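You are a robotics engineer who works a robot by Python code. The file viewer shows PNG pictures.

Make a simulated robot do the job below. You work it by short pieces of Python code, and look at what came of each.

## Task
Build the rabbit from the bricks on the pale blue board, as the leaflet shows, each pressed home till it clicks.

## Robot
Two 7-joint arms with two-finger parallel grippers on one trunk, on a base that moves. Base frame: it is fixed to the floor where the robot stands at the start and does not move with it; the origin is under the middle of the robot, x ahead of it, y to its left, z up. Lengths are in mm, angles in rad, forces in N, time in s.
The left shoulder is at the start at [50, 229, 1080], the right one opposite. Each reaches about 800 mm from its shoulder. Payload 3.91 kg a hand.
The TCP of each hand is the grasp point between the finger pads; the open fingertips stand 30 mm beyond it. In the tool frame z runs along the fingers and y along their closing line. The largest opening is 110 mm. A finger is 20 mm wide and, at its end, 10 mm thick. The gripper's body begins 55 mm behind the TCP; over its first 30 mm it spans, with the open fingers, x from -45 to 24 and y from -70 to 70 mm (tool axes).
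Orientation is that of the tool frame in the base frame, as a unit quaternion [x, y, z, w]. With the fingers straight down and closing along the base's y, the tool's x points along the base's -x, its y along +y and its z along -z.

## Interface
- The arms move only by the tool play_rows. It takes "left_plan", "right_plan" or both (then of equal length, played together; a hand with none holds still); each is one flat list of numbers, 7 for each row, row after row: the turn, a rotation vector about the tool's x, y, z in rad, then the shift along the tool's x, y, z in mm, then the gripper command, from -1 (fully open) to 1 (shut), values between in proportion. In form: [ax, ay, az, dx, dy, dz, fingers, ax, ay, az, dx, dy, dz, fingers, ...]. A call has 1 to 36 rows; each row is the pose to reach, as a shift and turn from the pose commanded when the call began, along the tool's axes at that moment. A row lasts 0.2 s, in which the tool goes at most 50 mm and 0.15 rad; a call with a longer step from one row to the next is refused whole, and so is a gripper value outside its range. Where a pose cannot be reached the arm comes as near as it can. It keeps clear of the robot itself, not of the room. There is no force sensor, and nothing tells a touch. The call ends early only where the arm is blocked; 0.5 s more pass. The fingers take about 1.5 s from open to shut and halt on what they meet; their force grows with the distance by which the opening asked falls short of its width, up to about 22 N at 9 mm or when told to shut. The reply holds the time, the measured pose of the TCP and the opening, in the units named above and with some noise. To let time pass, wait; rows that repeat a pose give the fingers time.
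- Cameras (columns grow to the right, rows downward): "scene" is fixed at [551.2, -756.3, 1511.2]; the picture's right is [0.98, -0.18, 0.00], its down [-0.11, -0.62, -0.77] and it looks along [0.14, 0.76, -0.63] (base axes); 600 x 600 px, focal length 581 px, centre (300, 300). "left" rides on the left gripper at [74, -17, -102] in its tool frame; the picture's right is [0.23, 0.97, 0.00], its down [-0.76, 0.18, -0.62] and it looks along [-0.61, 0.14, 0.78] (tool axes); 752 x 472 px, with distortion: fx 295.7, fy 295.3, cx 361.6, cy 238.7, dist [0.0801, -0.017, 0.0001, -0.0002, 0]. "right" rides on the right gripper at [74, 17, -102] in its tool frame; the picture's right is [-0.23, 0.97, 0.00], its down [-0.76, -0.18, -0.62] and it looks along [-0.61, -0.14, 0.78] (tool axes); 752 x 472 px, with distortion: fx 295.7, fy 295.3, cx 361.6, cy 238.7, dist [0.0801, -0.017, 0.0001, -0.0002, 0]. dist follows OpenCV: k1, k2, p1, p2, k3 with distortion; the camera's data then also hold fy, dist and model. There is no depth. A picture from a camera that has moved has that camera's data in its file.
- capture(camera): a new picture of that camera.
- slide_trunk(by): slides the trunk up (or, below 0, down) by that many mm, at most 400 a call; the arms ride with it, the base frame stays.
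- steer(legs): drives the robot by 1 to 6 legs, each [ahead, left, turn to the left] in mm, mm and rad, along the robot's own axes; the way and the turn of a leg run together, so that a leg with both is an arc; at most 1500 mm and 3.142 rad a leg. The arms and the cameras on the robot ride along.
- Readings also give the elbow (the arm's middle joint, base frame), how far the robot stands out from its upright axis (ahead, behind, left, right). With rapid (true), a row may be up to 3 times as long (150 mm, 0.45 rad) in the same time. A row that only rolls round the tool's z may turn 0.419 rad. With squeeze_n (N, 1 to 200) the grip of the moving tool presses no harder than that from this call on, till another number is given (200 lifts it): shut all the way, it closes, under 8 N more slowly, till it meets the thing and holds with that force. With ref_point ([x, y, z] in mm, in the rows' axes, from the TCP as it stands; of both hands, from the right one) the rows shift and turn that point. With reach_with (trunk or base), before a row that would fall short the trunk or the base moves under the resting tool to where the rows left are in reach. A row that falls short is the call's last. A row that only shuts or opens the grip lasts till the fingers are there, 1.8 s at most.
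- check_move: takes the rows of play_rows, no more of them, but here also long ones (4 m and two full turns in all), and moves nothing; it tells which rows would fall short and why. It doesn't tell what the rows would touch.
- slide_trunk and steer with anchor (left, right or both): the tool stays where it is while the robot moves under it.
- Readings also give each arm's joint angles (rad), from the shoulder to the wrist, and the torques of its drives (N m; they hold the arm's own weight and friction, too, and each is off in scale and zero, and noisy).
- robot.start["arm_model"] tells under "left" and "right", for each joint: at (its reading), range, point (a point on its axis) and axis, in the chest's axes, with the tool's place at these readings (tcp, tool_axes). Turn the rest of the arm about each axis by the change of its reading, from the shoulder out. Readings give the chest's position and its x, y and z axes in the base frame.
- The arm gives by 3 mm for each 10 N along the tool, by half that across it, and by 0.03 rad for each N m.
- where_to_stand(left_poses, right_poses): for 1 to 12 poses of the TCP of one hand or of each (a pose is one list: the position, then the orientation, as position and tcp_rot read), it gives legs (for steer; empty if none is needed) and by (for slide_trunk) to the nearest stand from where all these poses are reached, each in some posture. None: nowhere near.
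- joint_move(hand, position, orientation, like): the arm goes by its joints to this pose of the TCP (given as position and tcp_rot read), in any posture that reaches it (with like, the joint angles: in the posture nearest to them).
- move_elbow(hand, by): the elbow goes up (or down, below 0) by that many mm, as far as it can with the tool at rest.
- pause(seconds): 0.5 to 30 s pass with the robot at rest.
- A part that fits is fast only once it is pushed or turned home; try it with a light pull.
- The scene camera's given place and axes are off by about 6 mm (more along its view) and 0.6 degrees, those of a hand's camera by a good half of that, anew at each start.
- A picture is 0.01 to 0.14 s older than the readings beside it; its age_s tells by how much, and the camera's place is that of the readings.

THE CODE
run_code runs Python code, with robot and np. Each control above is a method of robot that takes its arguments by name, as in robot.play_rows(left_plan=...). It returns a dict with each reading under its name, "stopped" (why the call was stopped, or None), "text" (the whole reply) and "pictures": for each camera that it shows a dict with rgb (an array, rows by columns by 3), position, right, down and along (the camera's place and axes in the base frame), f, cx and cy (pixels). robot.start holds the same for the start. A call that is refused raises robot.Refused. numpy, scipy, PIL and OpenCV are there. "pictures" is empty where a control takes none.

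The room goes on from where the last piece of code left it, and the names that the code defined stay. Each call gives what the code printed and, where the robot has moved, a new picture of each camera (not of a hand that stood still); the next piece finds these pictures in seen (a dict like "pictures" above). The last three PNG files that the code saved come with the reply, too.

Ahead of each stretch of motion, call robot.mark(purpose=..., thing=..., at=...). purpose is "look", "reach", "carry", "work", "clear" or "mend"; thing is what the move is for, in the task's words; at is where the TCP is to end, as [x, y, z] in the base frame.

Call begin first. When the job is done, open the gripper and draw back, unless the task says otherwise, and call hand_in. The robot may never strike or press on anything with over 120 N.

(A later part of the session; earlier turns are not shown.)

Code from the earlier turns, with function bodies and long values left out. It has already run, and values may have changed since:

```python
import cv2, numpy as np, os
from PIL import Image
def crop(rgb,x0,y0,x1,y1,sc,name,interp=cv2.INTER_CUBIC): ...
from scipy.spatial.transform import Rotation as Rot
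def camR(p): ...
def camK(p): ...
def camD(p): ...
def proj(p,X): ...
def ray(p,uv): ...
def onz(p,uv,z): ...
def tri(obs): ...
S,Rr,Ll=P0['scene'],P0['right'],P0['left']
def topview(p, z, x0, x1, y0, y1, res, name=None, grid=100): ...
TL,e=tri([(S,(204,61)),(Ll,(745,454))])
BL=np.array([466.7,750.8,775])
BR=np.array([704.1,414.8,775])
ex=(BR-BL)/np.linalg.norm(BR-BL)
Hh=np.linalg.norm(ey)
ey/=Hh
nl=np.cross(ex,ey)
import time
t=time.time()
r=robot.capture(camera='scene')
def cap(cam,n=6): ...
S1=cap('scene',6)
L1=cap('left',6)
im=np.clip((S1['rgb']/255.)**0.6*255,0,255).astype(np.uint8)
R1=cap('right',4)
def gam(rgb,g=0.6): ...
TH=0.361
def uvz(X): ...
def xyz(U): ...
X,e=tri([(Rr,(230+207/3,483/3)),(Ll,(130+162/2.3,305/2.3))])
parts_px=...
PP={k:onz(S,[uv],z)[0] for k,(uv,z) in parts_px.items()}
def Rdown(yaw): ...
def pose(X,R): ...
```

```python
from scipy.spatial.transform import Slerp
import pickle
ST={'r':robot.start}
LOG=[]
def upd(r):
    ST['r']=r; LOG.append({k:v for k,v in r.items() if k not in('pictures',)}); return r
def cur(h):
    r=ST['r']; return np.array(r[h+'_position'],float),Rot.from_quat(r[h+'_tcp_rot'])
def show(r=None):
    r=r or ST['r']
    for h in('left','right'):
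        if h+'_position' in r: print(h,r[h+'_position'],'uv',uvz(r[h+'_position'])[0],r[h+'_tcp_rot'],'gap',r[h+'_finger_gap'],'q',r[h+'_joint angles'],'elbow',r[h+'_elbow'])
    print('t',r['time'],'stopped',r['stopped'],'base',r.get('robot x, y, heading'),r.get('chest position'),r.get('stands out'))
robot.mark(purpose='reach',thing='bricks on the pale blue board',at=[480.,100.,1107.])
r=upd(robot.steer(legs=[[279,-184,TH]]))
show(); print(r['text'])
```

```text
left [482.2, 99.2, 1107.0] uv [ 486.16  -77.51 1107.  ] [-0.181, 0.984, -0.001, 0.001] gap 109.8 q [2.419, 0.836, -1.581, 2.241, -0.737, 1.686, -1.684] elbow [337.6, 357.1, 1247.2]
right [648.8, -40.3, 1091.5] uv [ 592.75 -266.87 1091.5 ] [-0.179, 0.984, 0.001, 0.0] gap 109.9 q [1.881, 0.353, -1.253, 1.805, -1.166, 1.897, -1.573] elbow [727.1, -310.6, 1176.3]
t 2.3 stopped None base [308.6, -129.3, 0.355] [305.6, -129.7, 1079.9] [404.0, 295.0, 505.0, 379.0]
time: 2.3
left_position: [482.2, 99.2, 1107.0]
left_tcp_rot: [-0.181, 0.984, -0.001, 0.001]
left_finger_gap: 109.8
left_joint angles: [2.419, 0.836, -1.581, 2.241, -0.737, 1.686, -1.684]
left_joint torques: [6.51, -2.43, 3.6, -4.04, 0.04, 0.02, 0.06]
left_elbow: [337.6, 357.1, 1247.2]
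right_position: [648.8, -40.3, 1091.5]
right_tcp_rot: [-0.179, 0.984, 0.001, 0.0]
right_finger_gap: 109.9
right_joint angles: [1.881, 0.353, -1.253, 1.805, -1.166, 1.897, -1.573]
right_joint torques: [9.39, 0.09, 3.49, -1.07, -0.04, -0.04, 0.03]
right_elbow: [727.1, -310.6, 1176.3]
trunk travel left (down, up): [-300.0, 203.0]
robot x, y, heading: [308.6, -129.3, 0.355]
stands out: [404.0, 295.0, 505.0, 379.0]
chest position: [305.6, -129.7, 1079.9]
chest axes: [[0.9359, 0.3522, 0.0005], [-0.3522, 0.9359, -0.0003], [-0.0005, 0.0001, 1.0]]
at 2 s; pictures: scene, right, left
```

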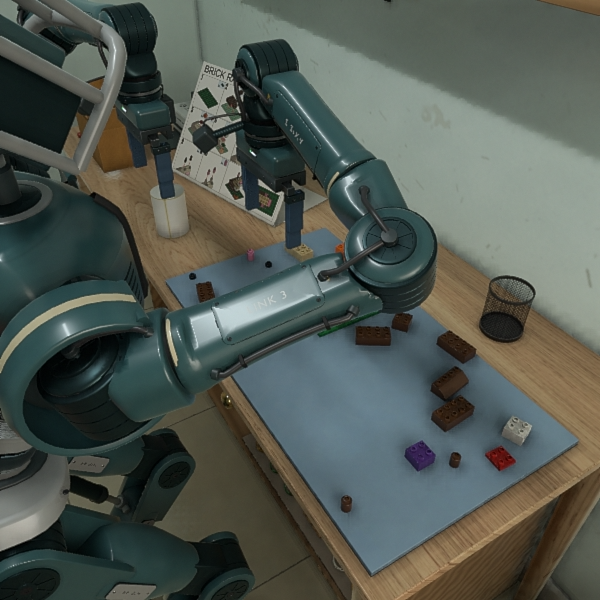

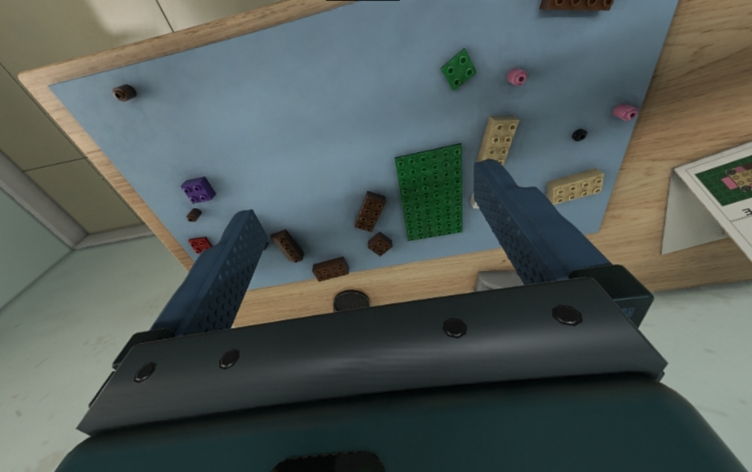

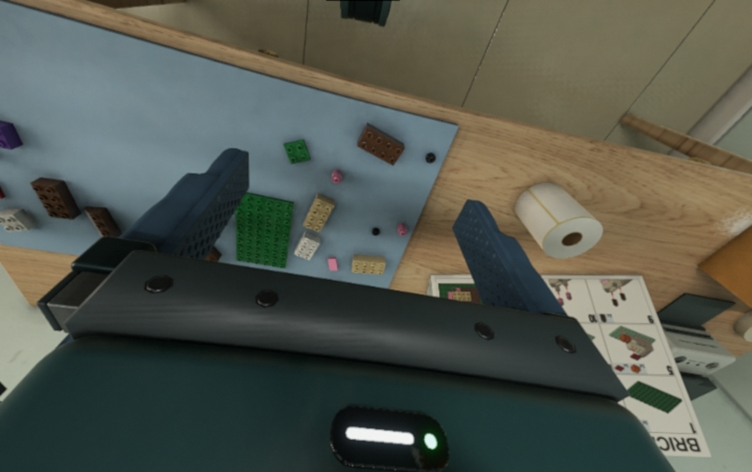

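```python
def withtcp(p,h):
    p['tcp'],p['R']=cur(h); p['gap']=ST['r'][h+'_finger_gap']; p['hand']=h; return p
S2=cap('scene',3);L2=withtcp(cap('left',6),'left');R2=withtcp(cap('right',6),'right')
crop(gam(S2['rgb']),0,150,300,600,2.5,'a.png')
for uv in [(70,490),(80,485),(108,492),(135,250),(150,310),(100,195),(195,450),(250,555)]:
    d=uvz(ray(S2,uv))[0];o=uvz(S2['position'])[0]
    print(uv,[ (o+d*((v-o[1])/d[1])-[240,0,0]).round() for v in(-370,-230,-90)])
print(tri([(S,(167,189.5)),(L2,(572,238))]))
```

```text
(70, 490) [array([ -28., -370.,  825.]), array([ -38., -230.,  644.]), array([-48., -90., 464.])]
(80, 485) [array([ -15., -370.,  826.]), array([ -21., -230.,  646.]), array([-27., -90., 465.])]
(108, 492) [array([  15., -370.,  785.]), array([  16., -230.,  594.]), array([ 18., -90., 403.])]
(135, 250) [array([ 123., -370., 1158.]), array([ 153., -230., 1064.]), array([183., -90., 971.])]
(150, 310) [array([ 125., -370., 1072.]), array([ 156., -230.,  957.]), array([186., -90., 841.])]
(100, 195) [array([ 101., -370., 1230.]), array([ 125., -230., 1156.]), array([ 150.,  -90., 1082.])]
(195, 450) [array([ 147., -370.,  789.]), array([ 183., -230.,  599.]), array([219., -90., 409.])]
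(250, 555) [array([ 215., -370.,  402.]), array([ 269., -230.,  111.]), array([ 323.,  -90., -181.])]
(array([471.62, 428.89, 885.29]), [array([ 1.2, -1.1]), array([ 0.7, -2.7])])
at 2 s; pictures: a.png
```

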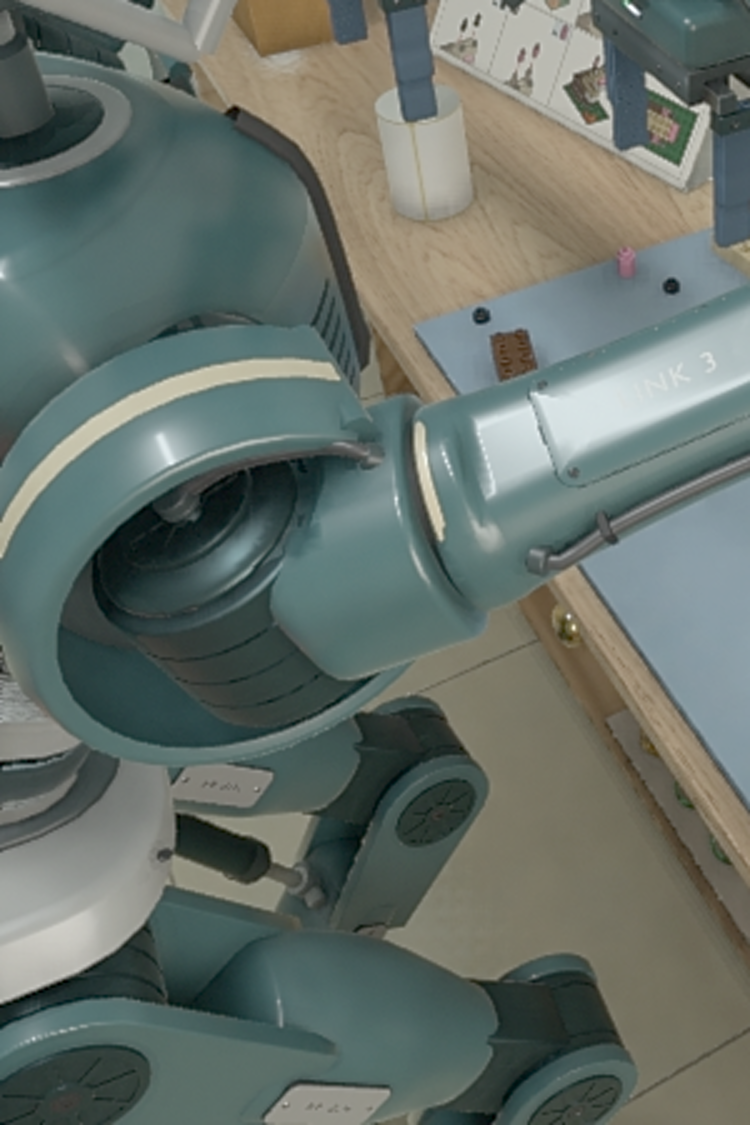

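```python
def g_of(w): return float(np.clip(1-w/55.,-1,1))
GRIP={'left':-1.,'right':-1.}
CMD={}
def path_samples(p0,R0,wps,vmax=44.,wmax=0.135,blend=40.,ease=True,nmin=1):
    """wps: list of (pos,Rot). Rounded polyline; returns list of (pos,Rot,frac index)"""
    P=[np.array(p0,float)]+[np.array(w[0],float) for w in wps]; Rs=[R0]+[w[1] for w in wps]
    n=len(P); N=200
    sl=Slerp(np.arange(n),Rot.concatenate(Rs))
    t=np.linspace(0,n-1,(n-1)*N+1)
    X=np.array([np.interp(t,np.arange(n),[q[k] for q in P]) for k in range(3)]).T
    for i in range(1,n-1):
        la,lb=np.linalg.norm(P[i]-P[i-1]),np.linalg.norm(P[i+1]-P[i])
        b=wps[i-1][2] if len(wps[i-1])>2 else blend
        d=min(b,la*.49,lb*.49)
        if d<0.5: continue
        ta,tb=i-d/la,i+d/lb; m=(t>=ta)&(t<=tb)
        A=P[i]+(P[i-1]-P[i])*d/la;B=P[i]+(P[i+1]-P[i])*d/lb
        u=np.interp(t[m],[ta,i,tb],[0,.5,1])[:,None]
        X[m]=(1-u)**2*A+2*u*(1-u)*P[i]+u*u*B
    Q=sl(t)
    ds=np.maximum(np.linalg.norm(np.diff(X,axis=0),axis=1)/vmax,(Q[:-1].inv()*Q[1:]).magnitude()/wmax)+1e-9
    sarr=np.r_[0,np.cumsum(ds)]; Lr=sarr[-1]
    if ease and Lr>1.0:
        k=max(nmin,int(np.ceil(Lr+1.0))); w=np.ones(k); w[0]=.55; w[-1]=.45
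        if k<=2: w[:]=1
    else:
        k=max(nmin,int(np.ceil(Lr)),1); w=np.ones(k)
    ss=np.cumsum(w)/w.sum()*Lr; tt=np.clip(np.interp(ss,sarr,t),0,n-1)
    return [(np.array([np.interp(a,t,X[:,j]) for j in range(3)]),sl(a),a) for a in tt]
def to_rows(p0,R0,samples,grips):
    rows=[]
    for (p,Rq,*_),g in zip(samples,grips):
        rows+=list((R0.inv()*Rq).as_rotvec())+list(R0.inv().apply(p-p0))+[g]
    return [float(x) for x in rows]
def mkplan(h,wps,grip=None,gfrom=0.,gto=None,base=None,**kw):
    p0,R0=base if base is not None else cur(h)
    sm=path_samples(p0,R0,wps,**kw)
    g0=GRIP[h]; g1=g0 if grip is None else grip
    gs=[g1 if a>gfrom else g0 for _,_,a in sm]
    return dict(h=h,p0=p0,R0=R0,sm=sm,gs=gs)
def play(*plans,check=False,**kw):
    n=max(len(p['sm']) for p in plans); a={}
    for p in plans:
        sm=p['sm']+[p['sm'][-1]]*(n-len(p['sm'])); gs=p['gs']+[p['gs'][-1]]*(n-len(p['gs']))
        a[p['h']+'_plan']=to_rows(p['p0'],p['R0'],sm,gs)
    if check: return robot.check_move(**a)['text']
    r=upd(robot.play_rows(**a,**kw))
    for p in plans: GRIP[p['h']]=p['gs'][-1]; CMD[p['h']]=p['sm'][-1][:2]
    if r['stopped']: print('STOPPED',r['stopped'])
    return r
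CAMT={'left':np.array([74,-17,-102.]),'right':np.array([74,17,-102.])}
def leafpose(a,hh,dist,extra):
    C=BL+ex*a+ey*hh+nl*dist
    y=-ex; z=Rot.from_rotvec(y*np.radians(extra)).apply(-nl); x=np.cross(y,z)
    Rm=Rot.from_matrix(np.c_[x,y,z]); T=C-Rm.apply(CAMT['left'])
    print('cam',C,'tcp',T,'z',z,'tip clearance',(T+30*z-BL)@nl)
    return T,Rm
v1=leafpose(212,222,185,14)
pl=mkplan('left',[v1]); print(len(pl['sm']),play(pl,check=True))
for v in(leafpose(212,137,185,14),leafpose(212,95,185,27)): print(play(mkplan('left',[v1,v]),check=True))
```

```text
cam [ 550.59  550.49 1060.12] tcp [ 642.58  636.3  1041.56] z [ 0.58  0.41 -0.7 ] tip clearance 39.01874385719306
14 every row is in reach
cam [515.43 525.65 986.83] tcp [607.41 611.46 968.27] z [ 0.58  0.41 -0.7 ] tip clearance 39.018743857193066
cam [498.05 513.38 950.62] tcp [584.02 594.93 904.49] z [ 0.44  0.31 -0.84] tip clearance 33.79184182640909
every row is in reach
every row is in reach
at 2 s; pictures: scene
```

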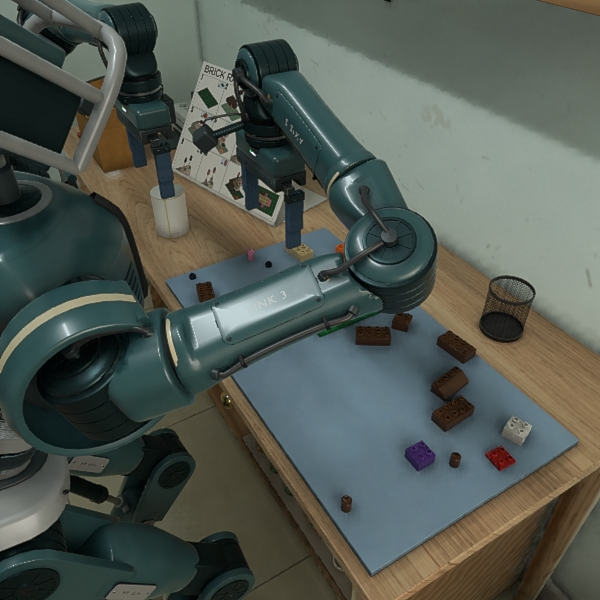

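```python
robot.mark(purpose='look',thing='leaflet',at=list(map(float,v1[0])))
play(pl); show()
LF1=withtcp(cap('left',10),'left')
def leafview(p,a0,a1,h0,h1,res,name=None,g=0.8):
    W=int((a1-a0)*res);H=int((h1-h0)*res)
    jj,ii=np.meshgrid(np.arange(W),np.arange(H))
    X=BL+(a0+jj.ravel()/res)[:,None]*ex+(h1-ii.ravel()/res)[:,None]*ey
    uv=proj(p,X).astype(np.float32)
    im=cv2.remap(p['rgb'],uv[:,0].reshape(H,W),uv[:,1].reshape(H,W),cv2.INTER_LANCZOS4)
    im=gam(im,g)
    if name: Image.fromarray(im).save(name)
    return im
leafview(LF1,0,210,160,300,7,'a.png');leafview(LF1,200,415,160,300,7,'b.png');
```

```text
left [644.7, 638.5, 1040.9] uv [ 828.67  369.63 1040.9 ] [-0.277, 0.881, 0.117, 0.366] gap 109.8 q [1.974, 1.23, -1.822, 1.134, -1.63, 0.963, -2.972] elbow [278.7, 409.1, 1121.2]
right [649.2, -40.1, 1090.9] uv [ 593.19 -266.82 1090.9 ] [-0.179, 0.984, 0.001, 0.0] gap 109.9 q [1.887, 0.353, -1.251, 1.801, -1.164, 1.899, -1.574] elbow [728.3, -310.8, 1175.9]
t 5.6 stopped None base [309.1, -129.5, 0.355] [307.3, -129.8, 1076.9] [629.0, 295.0, 671.0, 379.0]
at 6 s; pictures: scene, left, a.png, b.png
```

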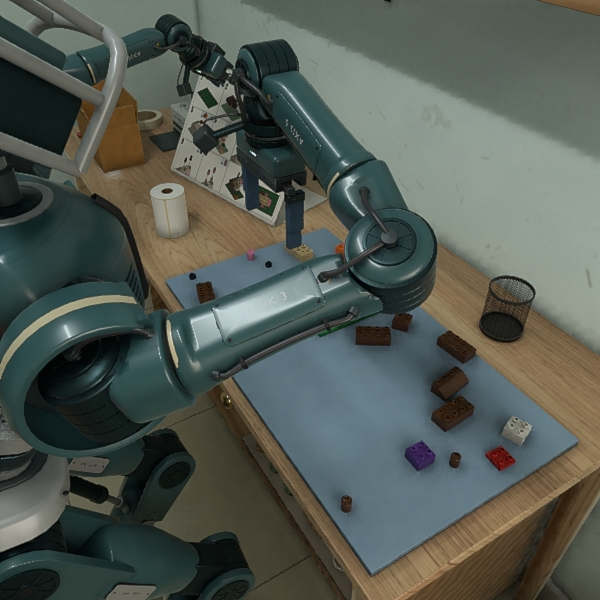

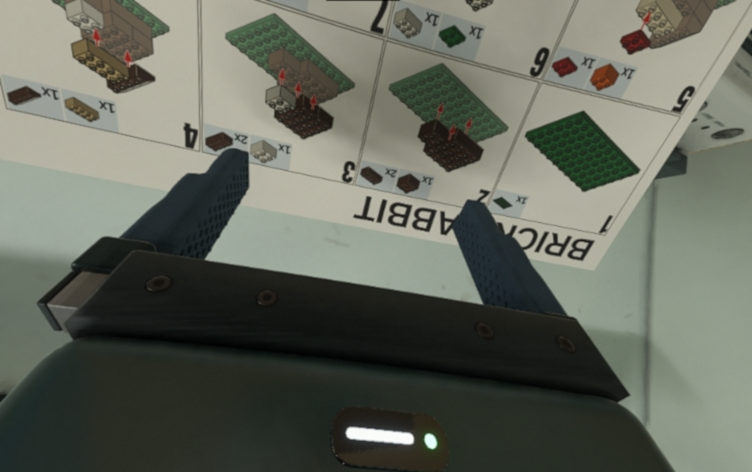

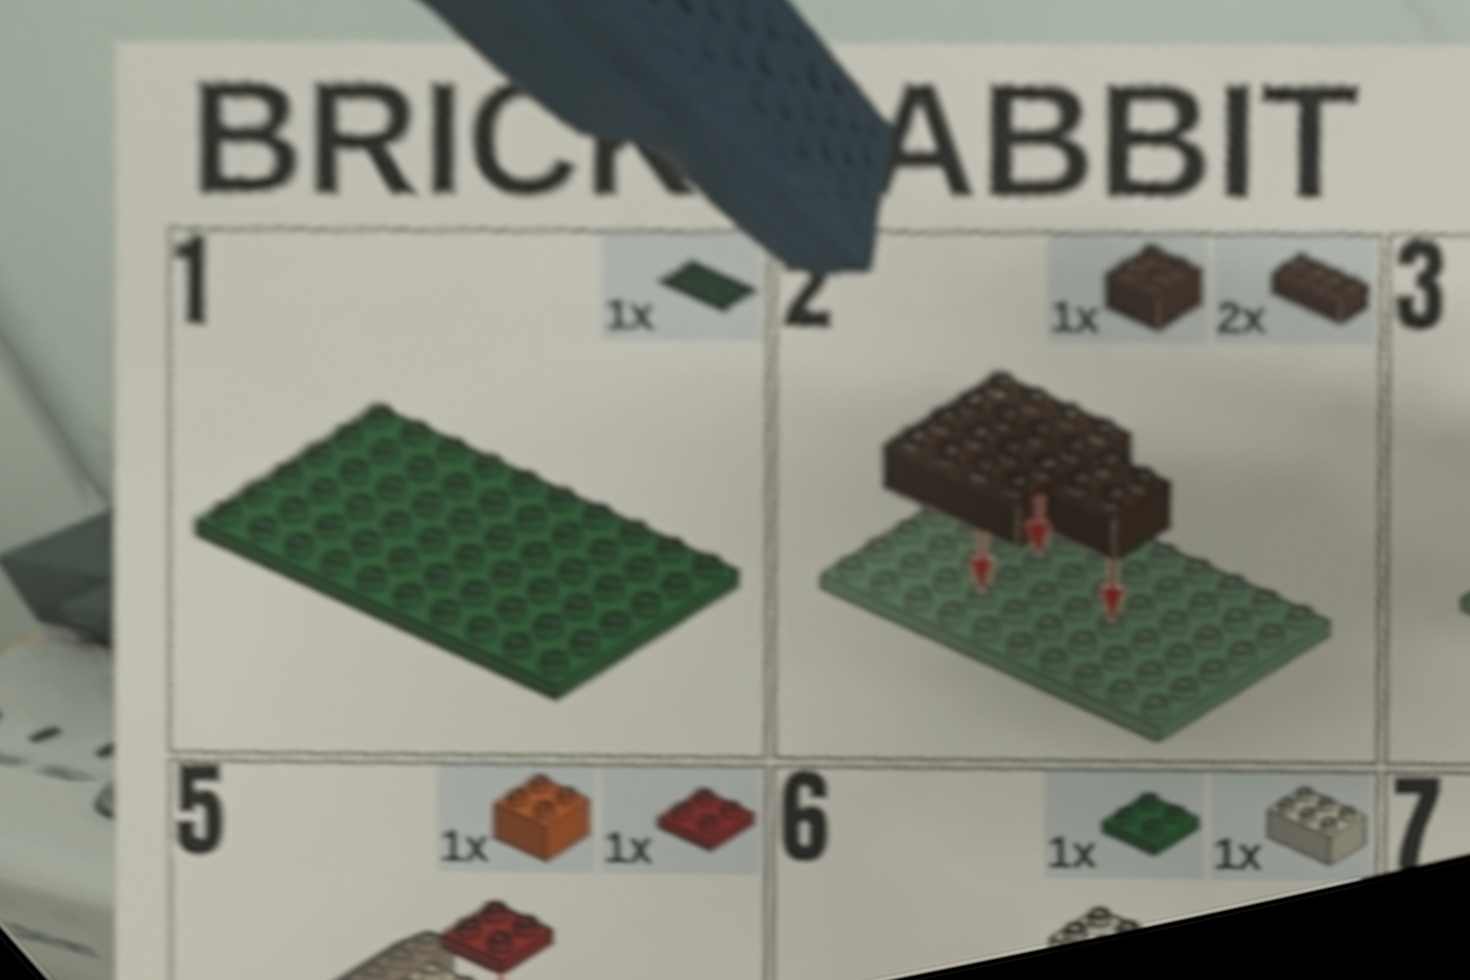

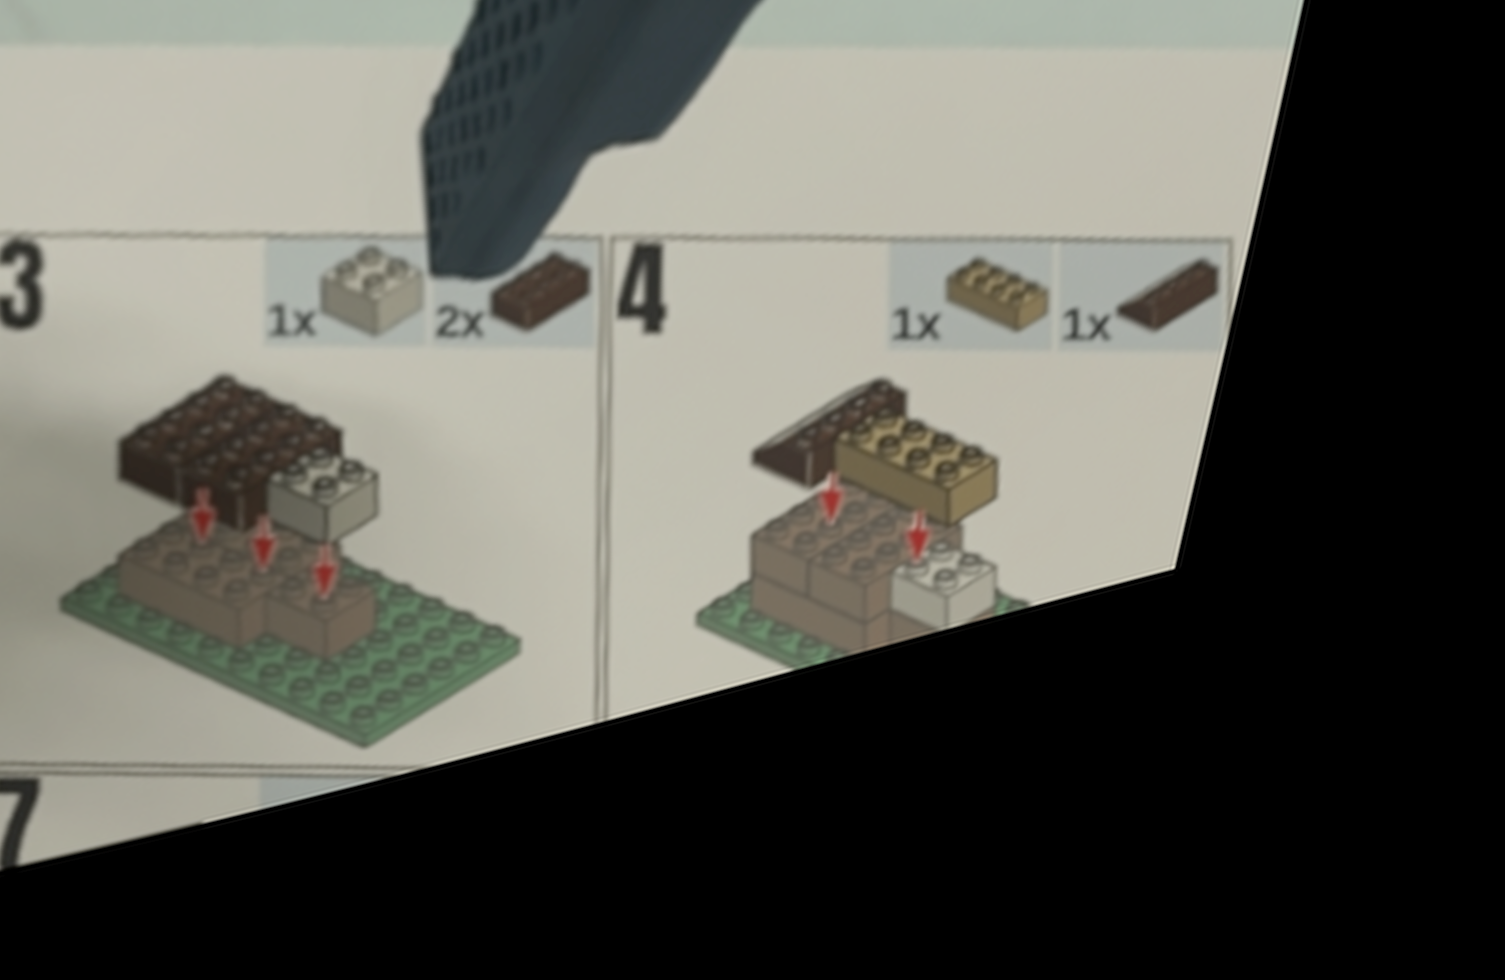

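```python
v2=leafpose(222,135,185,19)
pl=mkplan('left',[v2]); c=play(pl,check=True); print(c)
assert c.startswith('every')
robot.mark(purpose='look',thing='leaflet',at=list(map(float,v2[0])))
play(pl); show()
LF2=withtcp(cap('left',10),'left')
leafview(LF2,15,205,80,215,8,'a.png');leafview(LF2,195,385,80,215,8,'b.png');
```

```text
cam [520.37 516.9  985.1 ] tcp [610.65 601.5  955.75] z [ 0.53  0.38 -0.76] tip clearance 36.09950459106053
every row is in reach
left [610.8, 598.9, 955.3] uv [782.97 344.56 955.3 ] [-0.285, 0.892, 0.106, 0.333] gap 109.8 q [1.874, 1.4, -1.866, 1.431, -1.756, 0.902, -2.777] elbow [233.5, 406.9, 1094.7]
right [649.2, -40.1, 1090.9] uv [ 593.19 -266.82 1090.9 ] [-0.179, 0.984, 0.001, 0.0] gap 109.9 q [1.887, 0.353, -1.251, 1.801, -1.164, 1.899, -1.574] elbow [728.3, -310.8, 1175.9]
t 6.9 stopped None base [309.1, -129.5, 0.355] [307.2, -129.8, 1076.9] [583.0, 295.0, 646.0, 379.0]
at 7 s; pictures: scene, left, a.png, b.png
```

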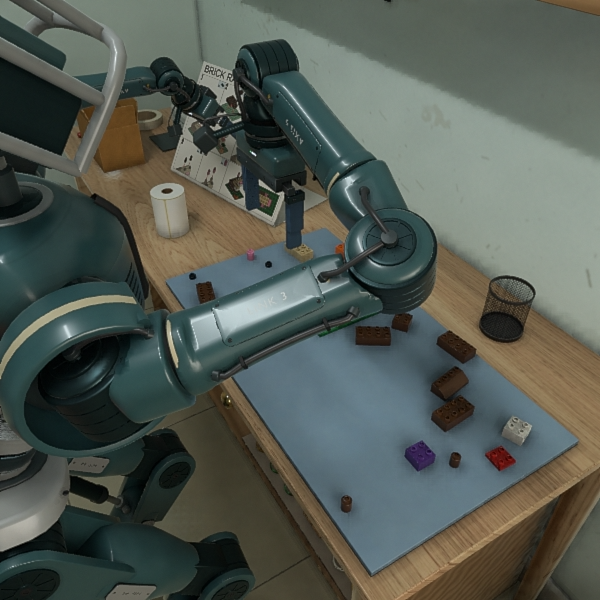

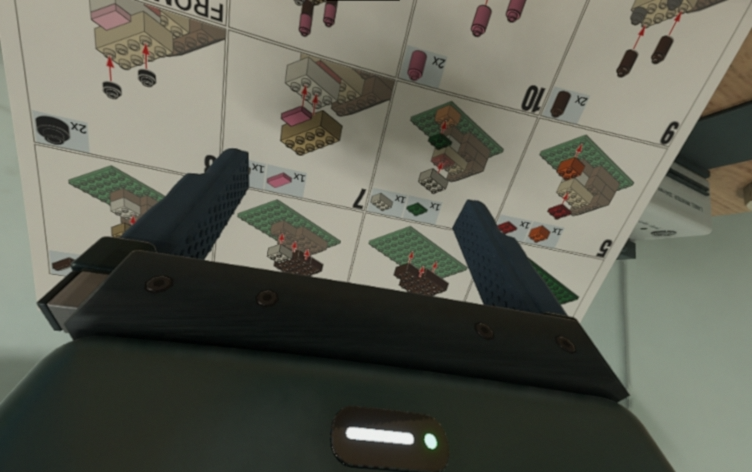

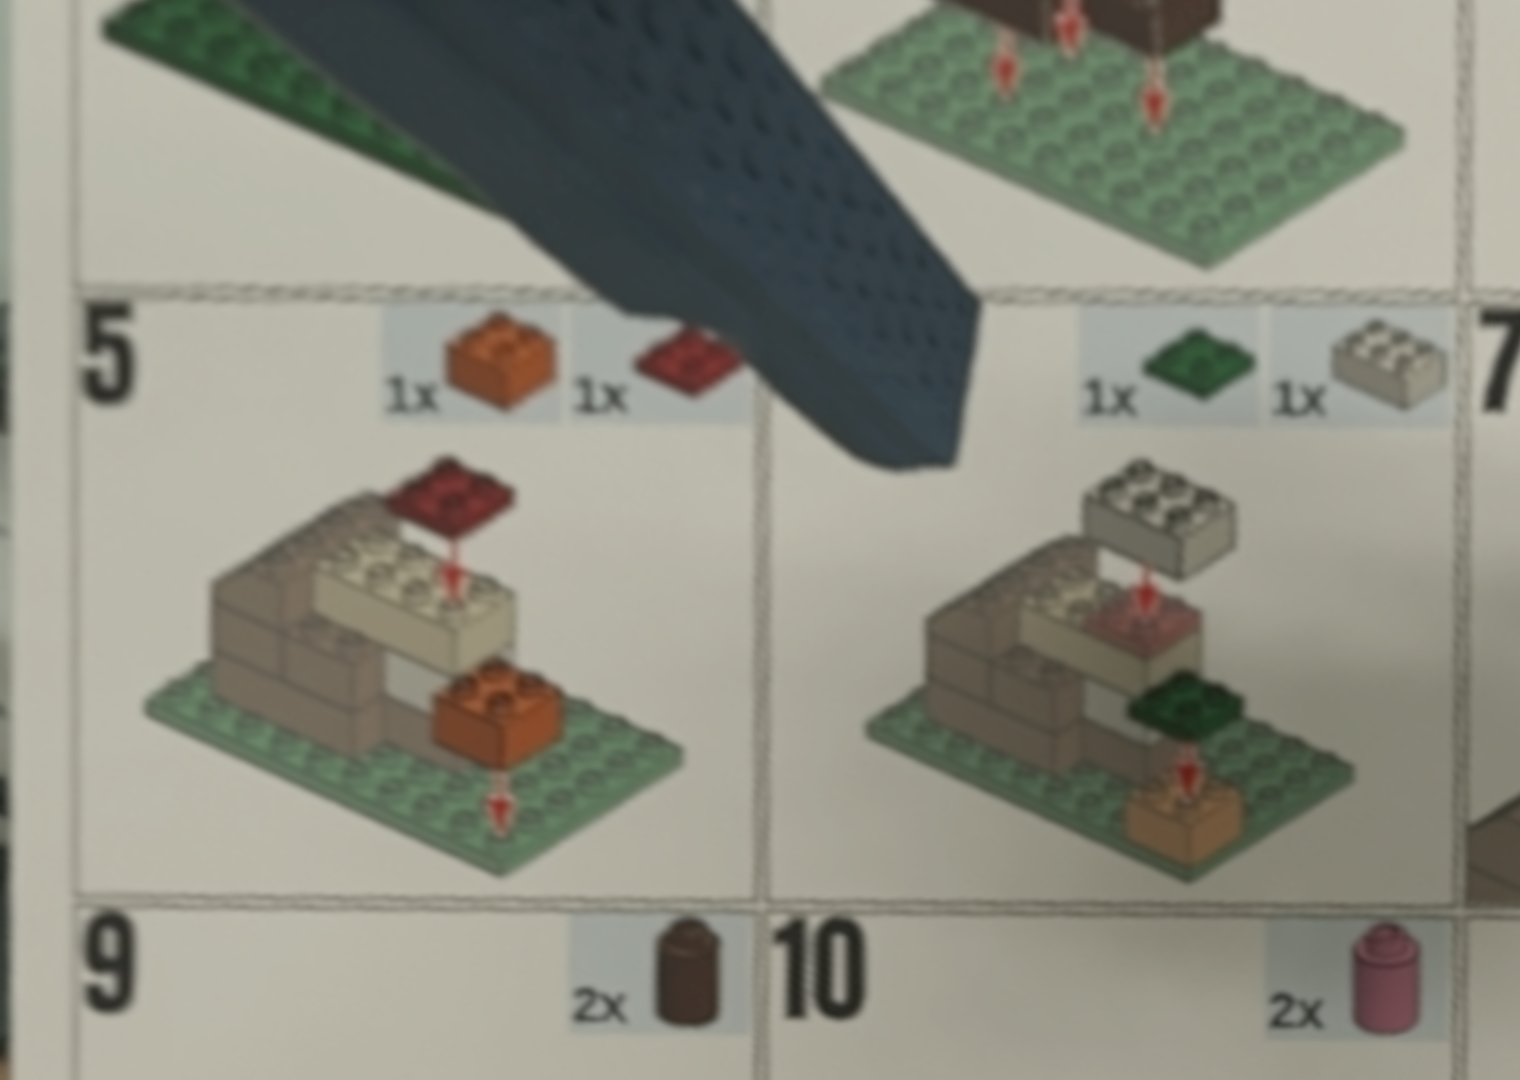

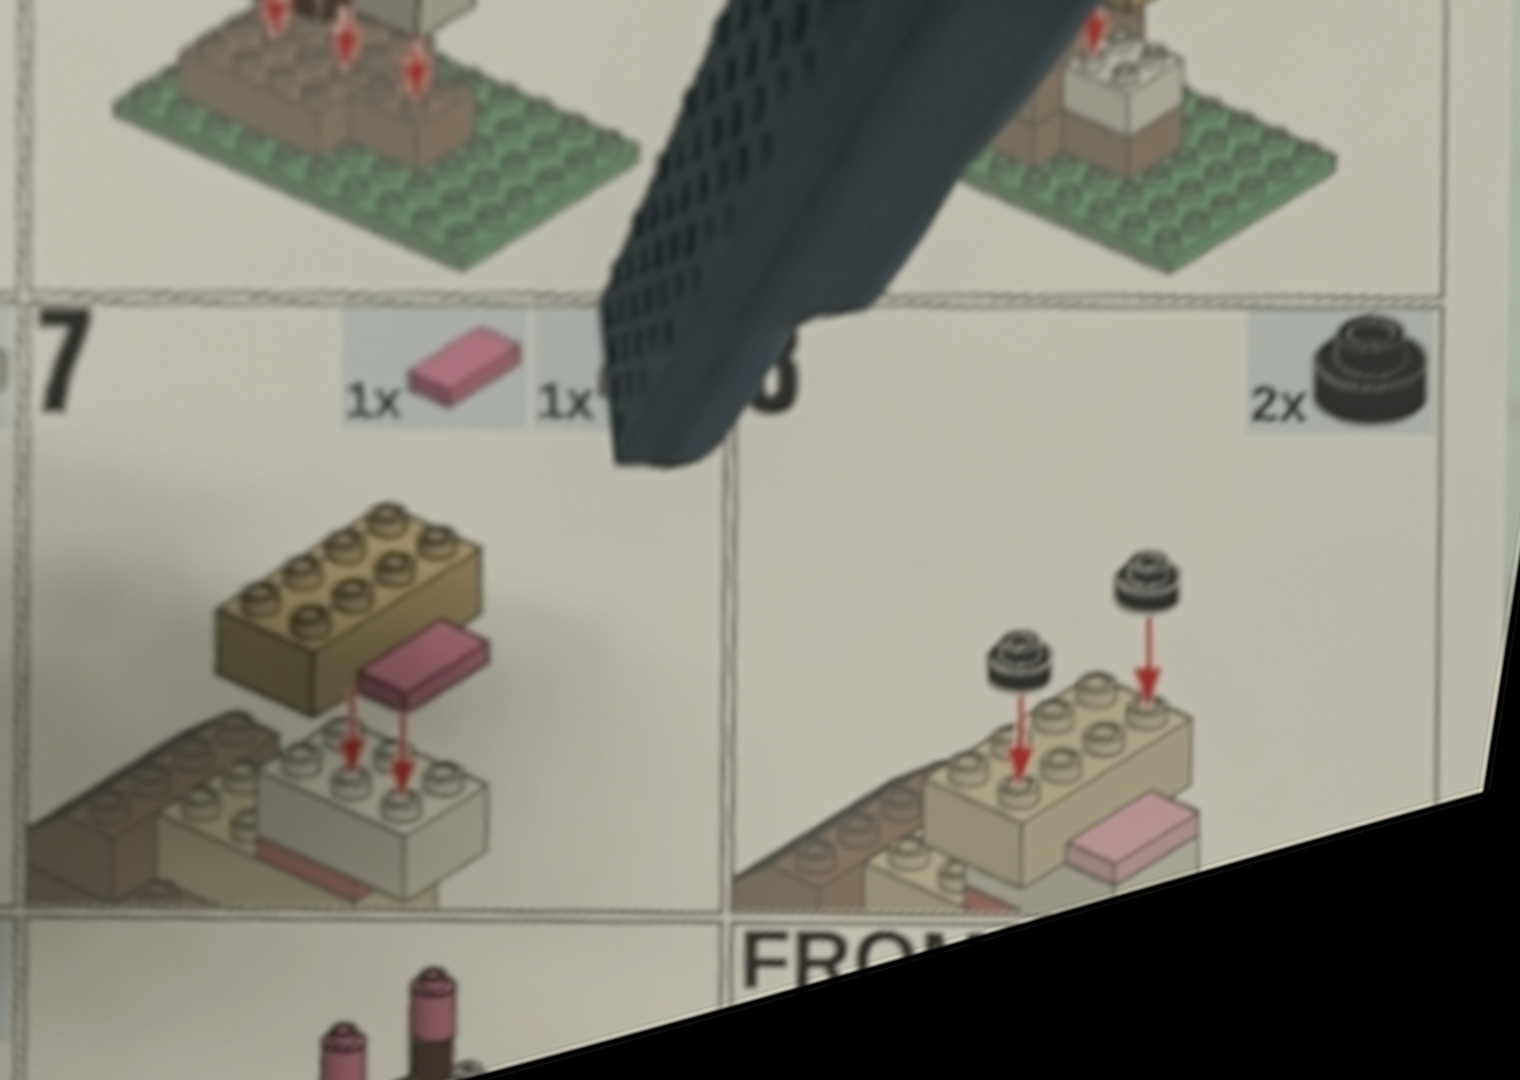

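```python
v3=leafpose(230,100,182,35)
pl=mkplan('left',[v3]); c=play(pl,check=True); print(c)
assert c.startswith('every')
robot.mark(purpose='look',thing='leaflet',at=list(map(float,v3[0])))
play(pl); show()
LF3=withtcp(cap('left',10),'left')
leafview(LF3,15,205,15,115,8,'a.png');leafview(LF3,195,385,15,115,8,'b.png');
```

```text
cam [512.62 501.63 953.41] tcp [592.41 578.82 891.41] z [ 0.34  0.24 -0.91] tip clearance 31.42727386387573
every row is in reach
left [593.9, 580.2, 891.7] uv [760.55 333.03 891.7 ] [-0.294, 0.932, 0.063, 0.203] gap 109.8 q [1.789, 1.326, -1.909, 1.346, -1.613, 1.047, -2.843] elbow [254.8, 412.2, 1097.5]
right [649.2, -40.1, 1090.9] uv [ 593.19 -266.82 1090.9 ] [-0.179, 0.984, 0.001, 0.0] gap 109.9 q [1.88, 0.354, -1.255, 1.808, -1.169, 1.894, -1.573] elbow [727.3, -311.8, 1176.2]
t 8.2 stopped None base [309.1, -129.5, 0.355] [307.3, -130.7, 1082.2] [554.0, 295.0, 633.0, 380.0]
at 8 s; pictures: scene, left, a.png, b.png
```

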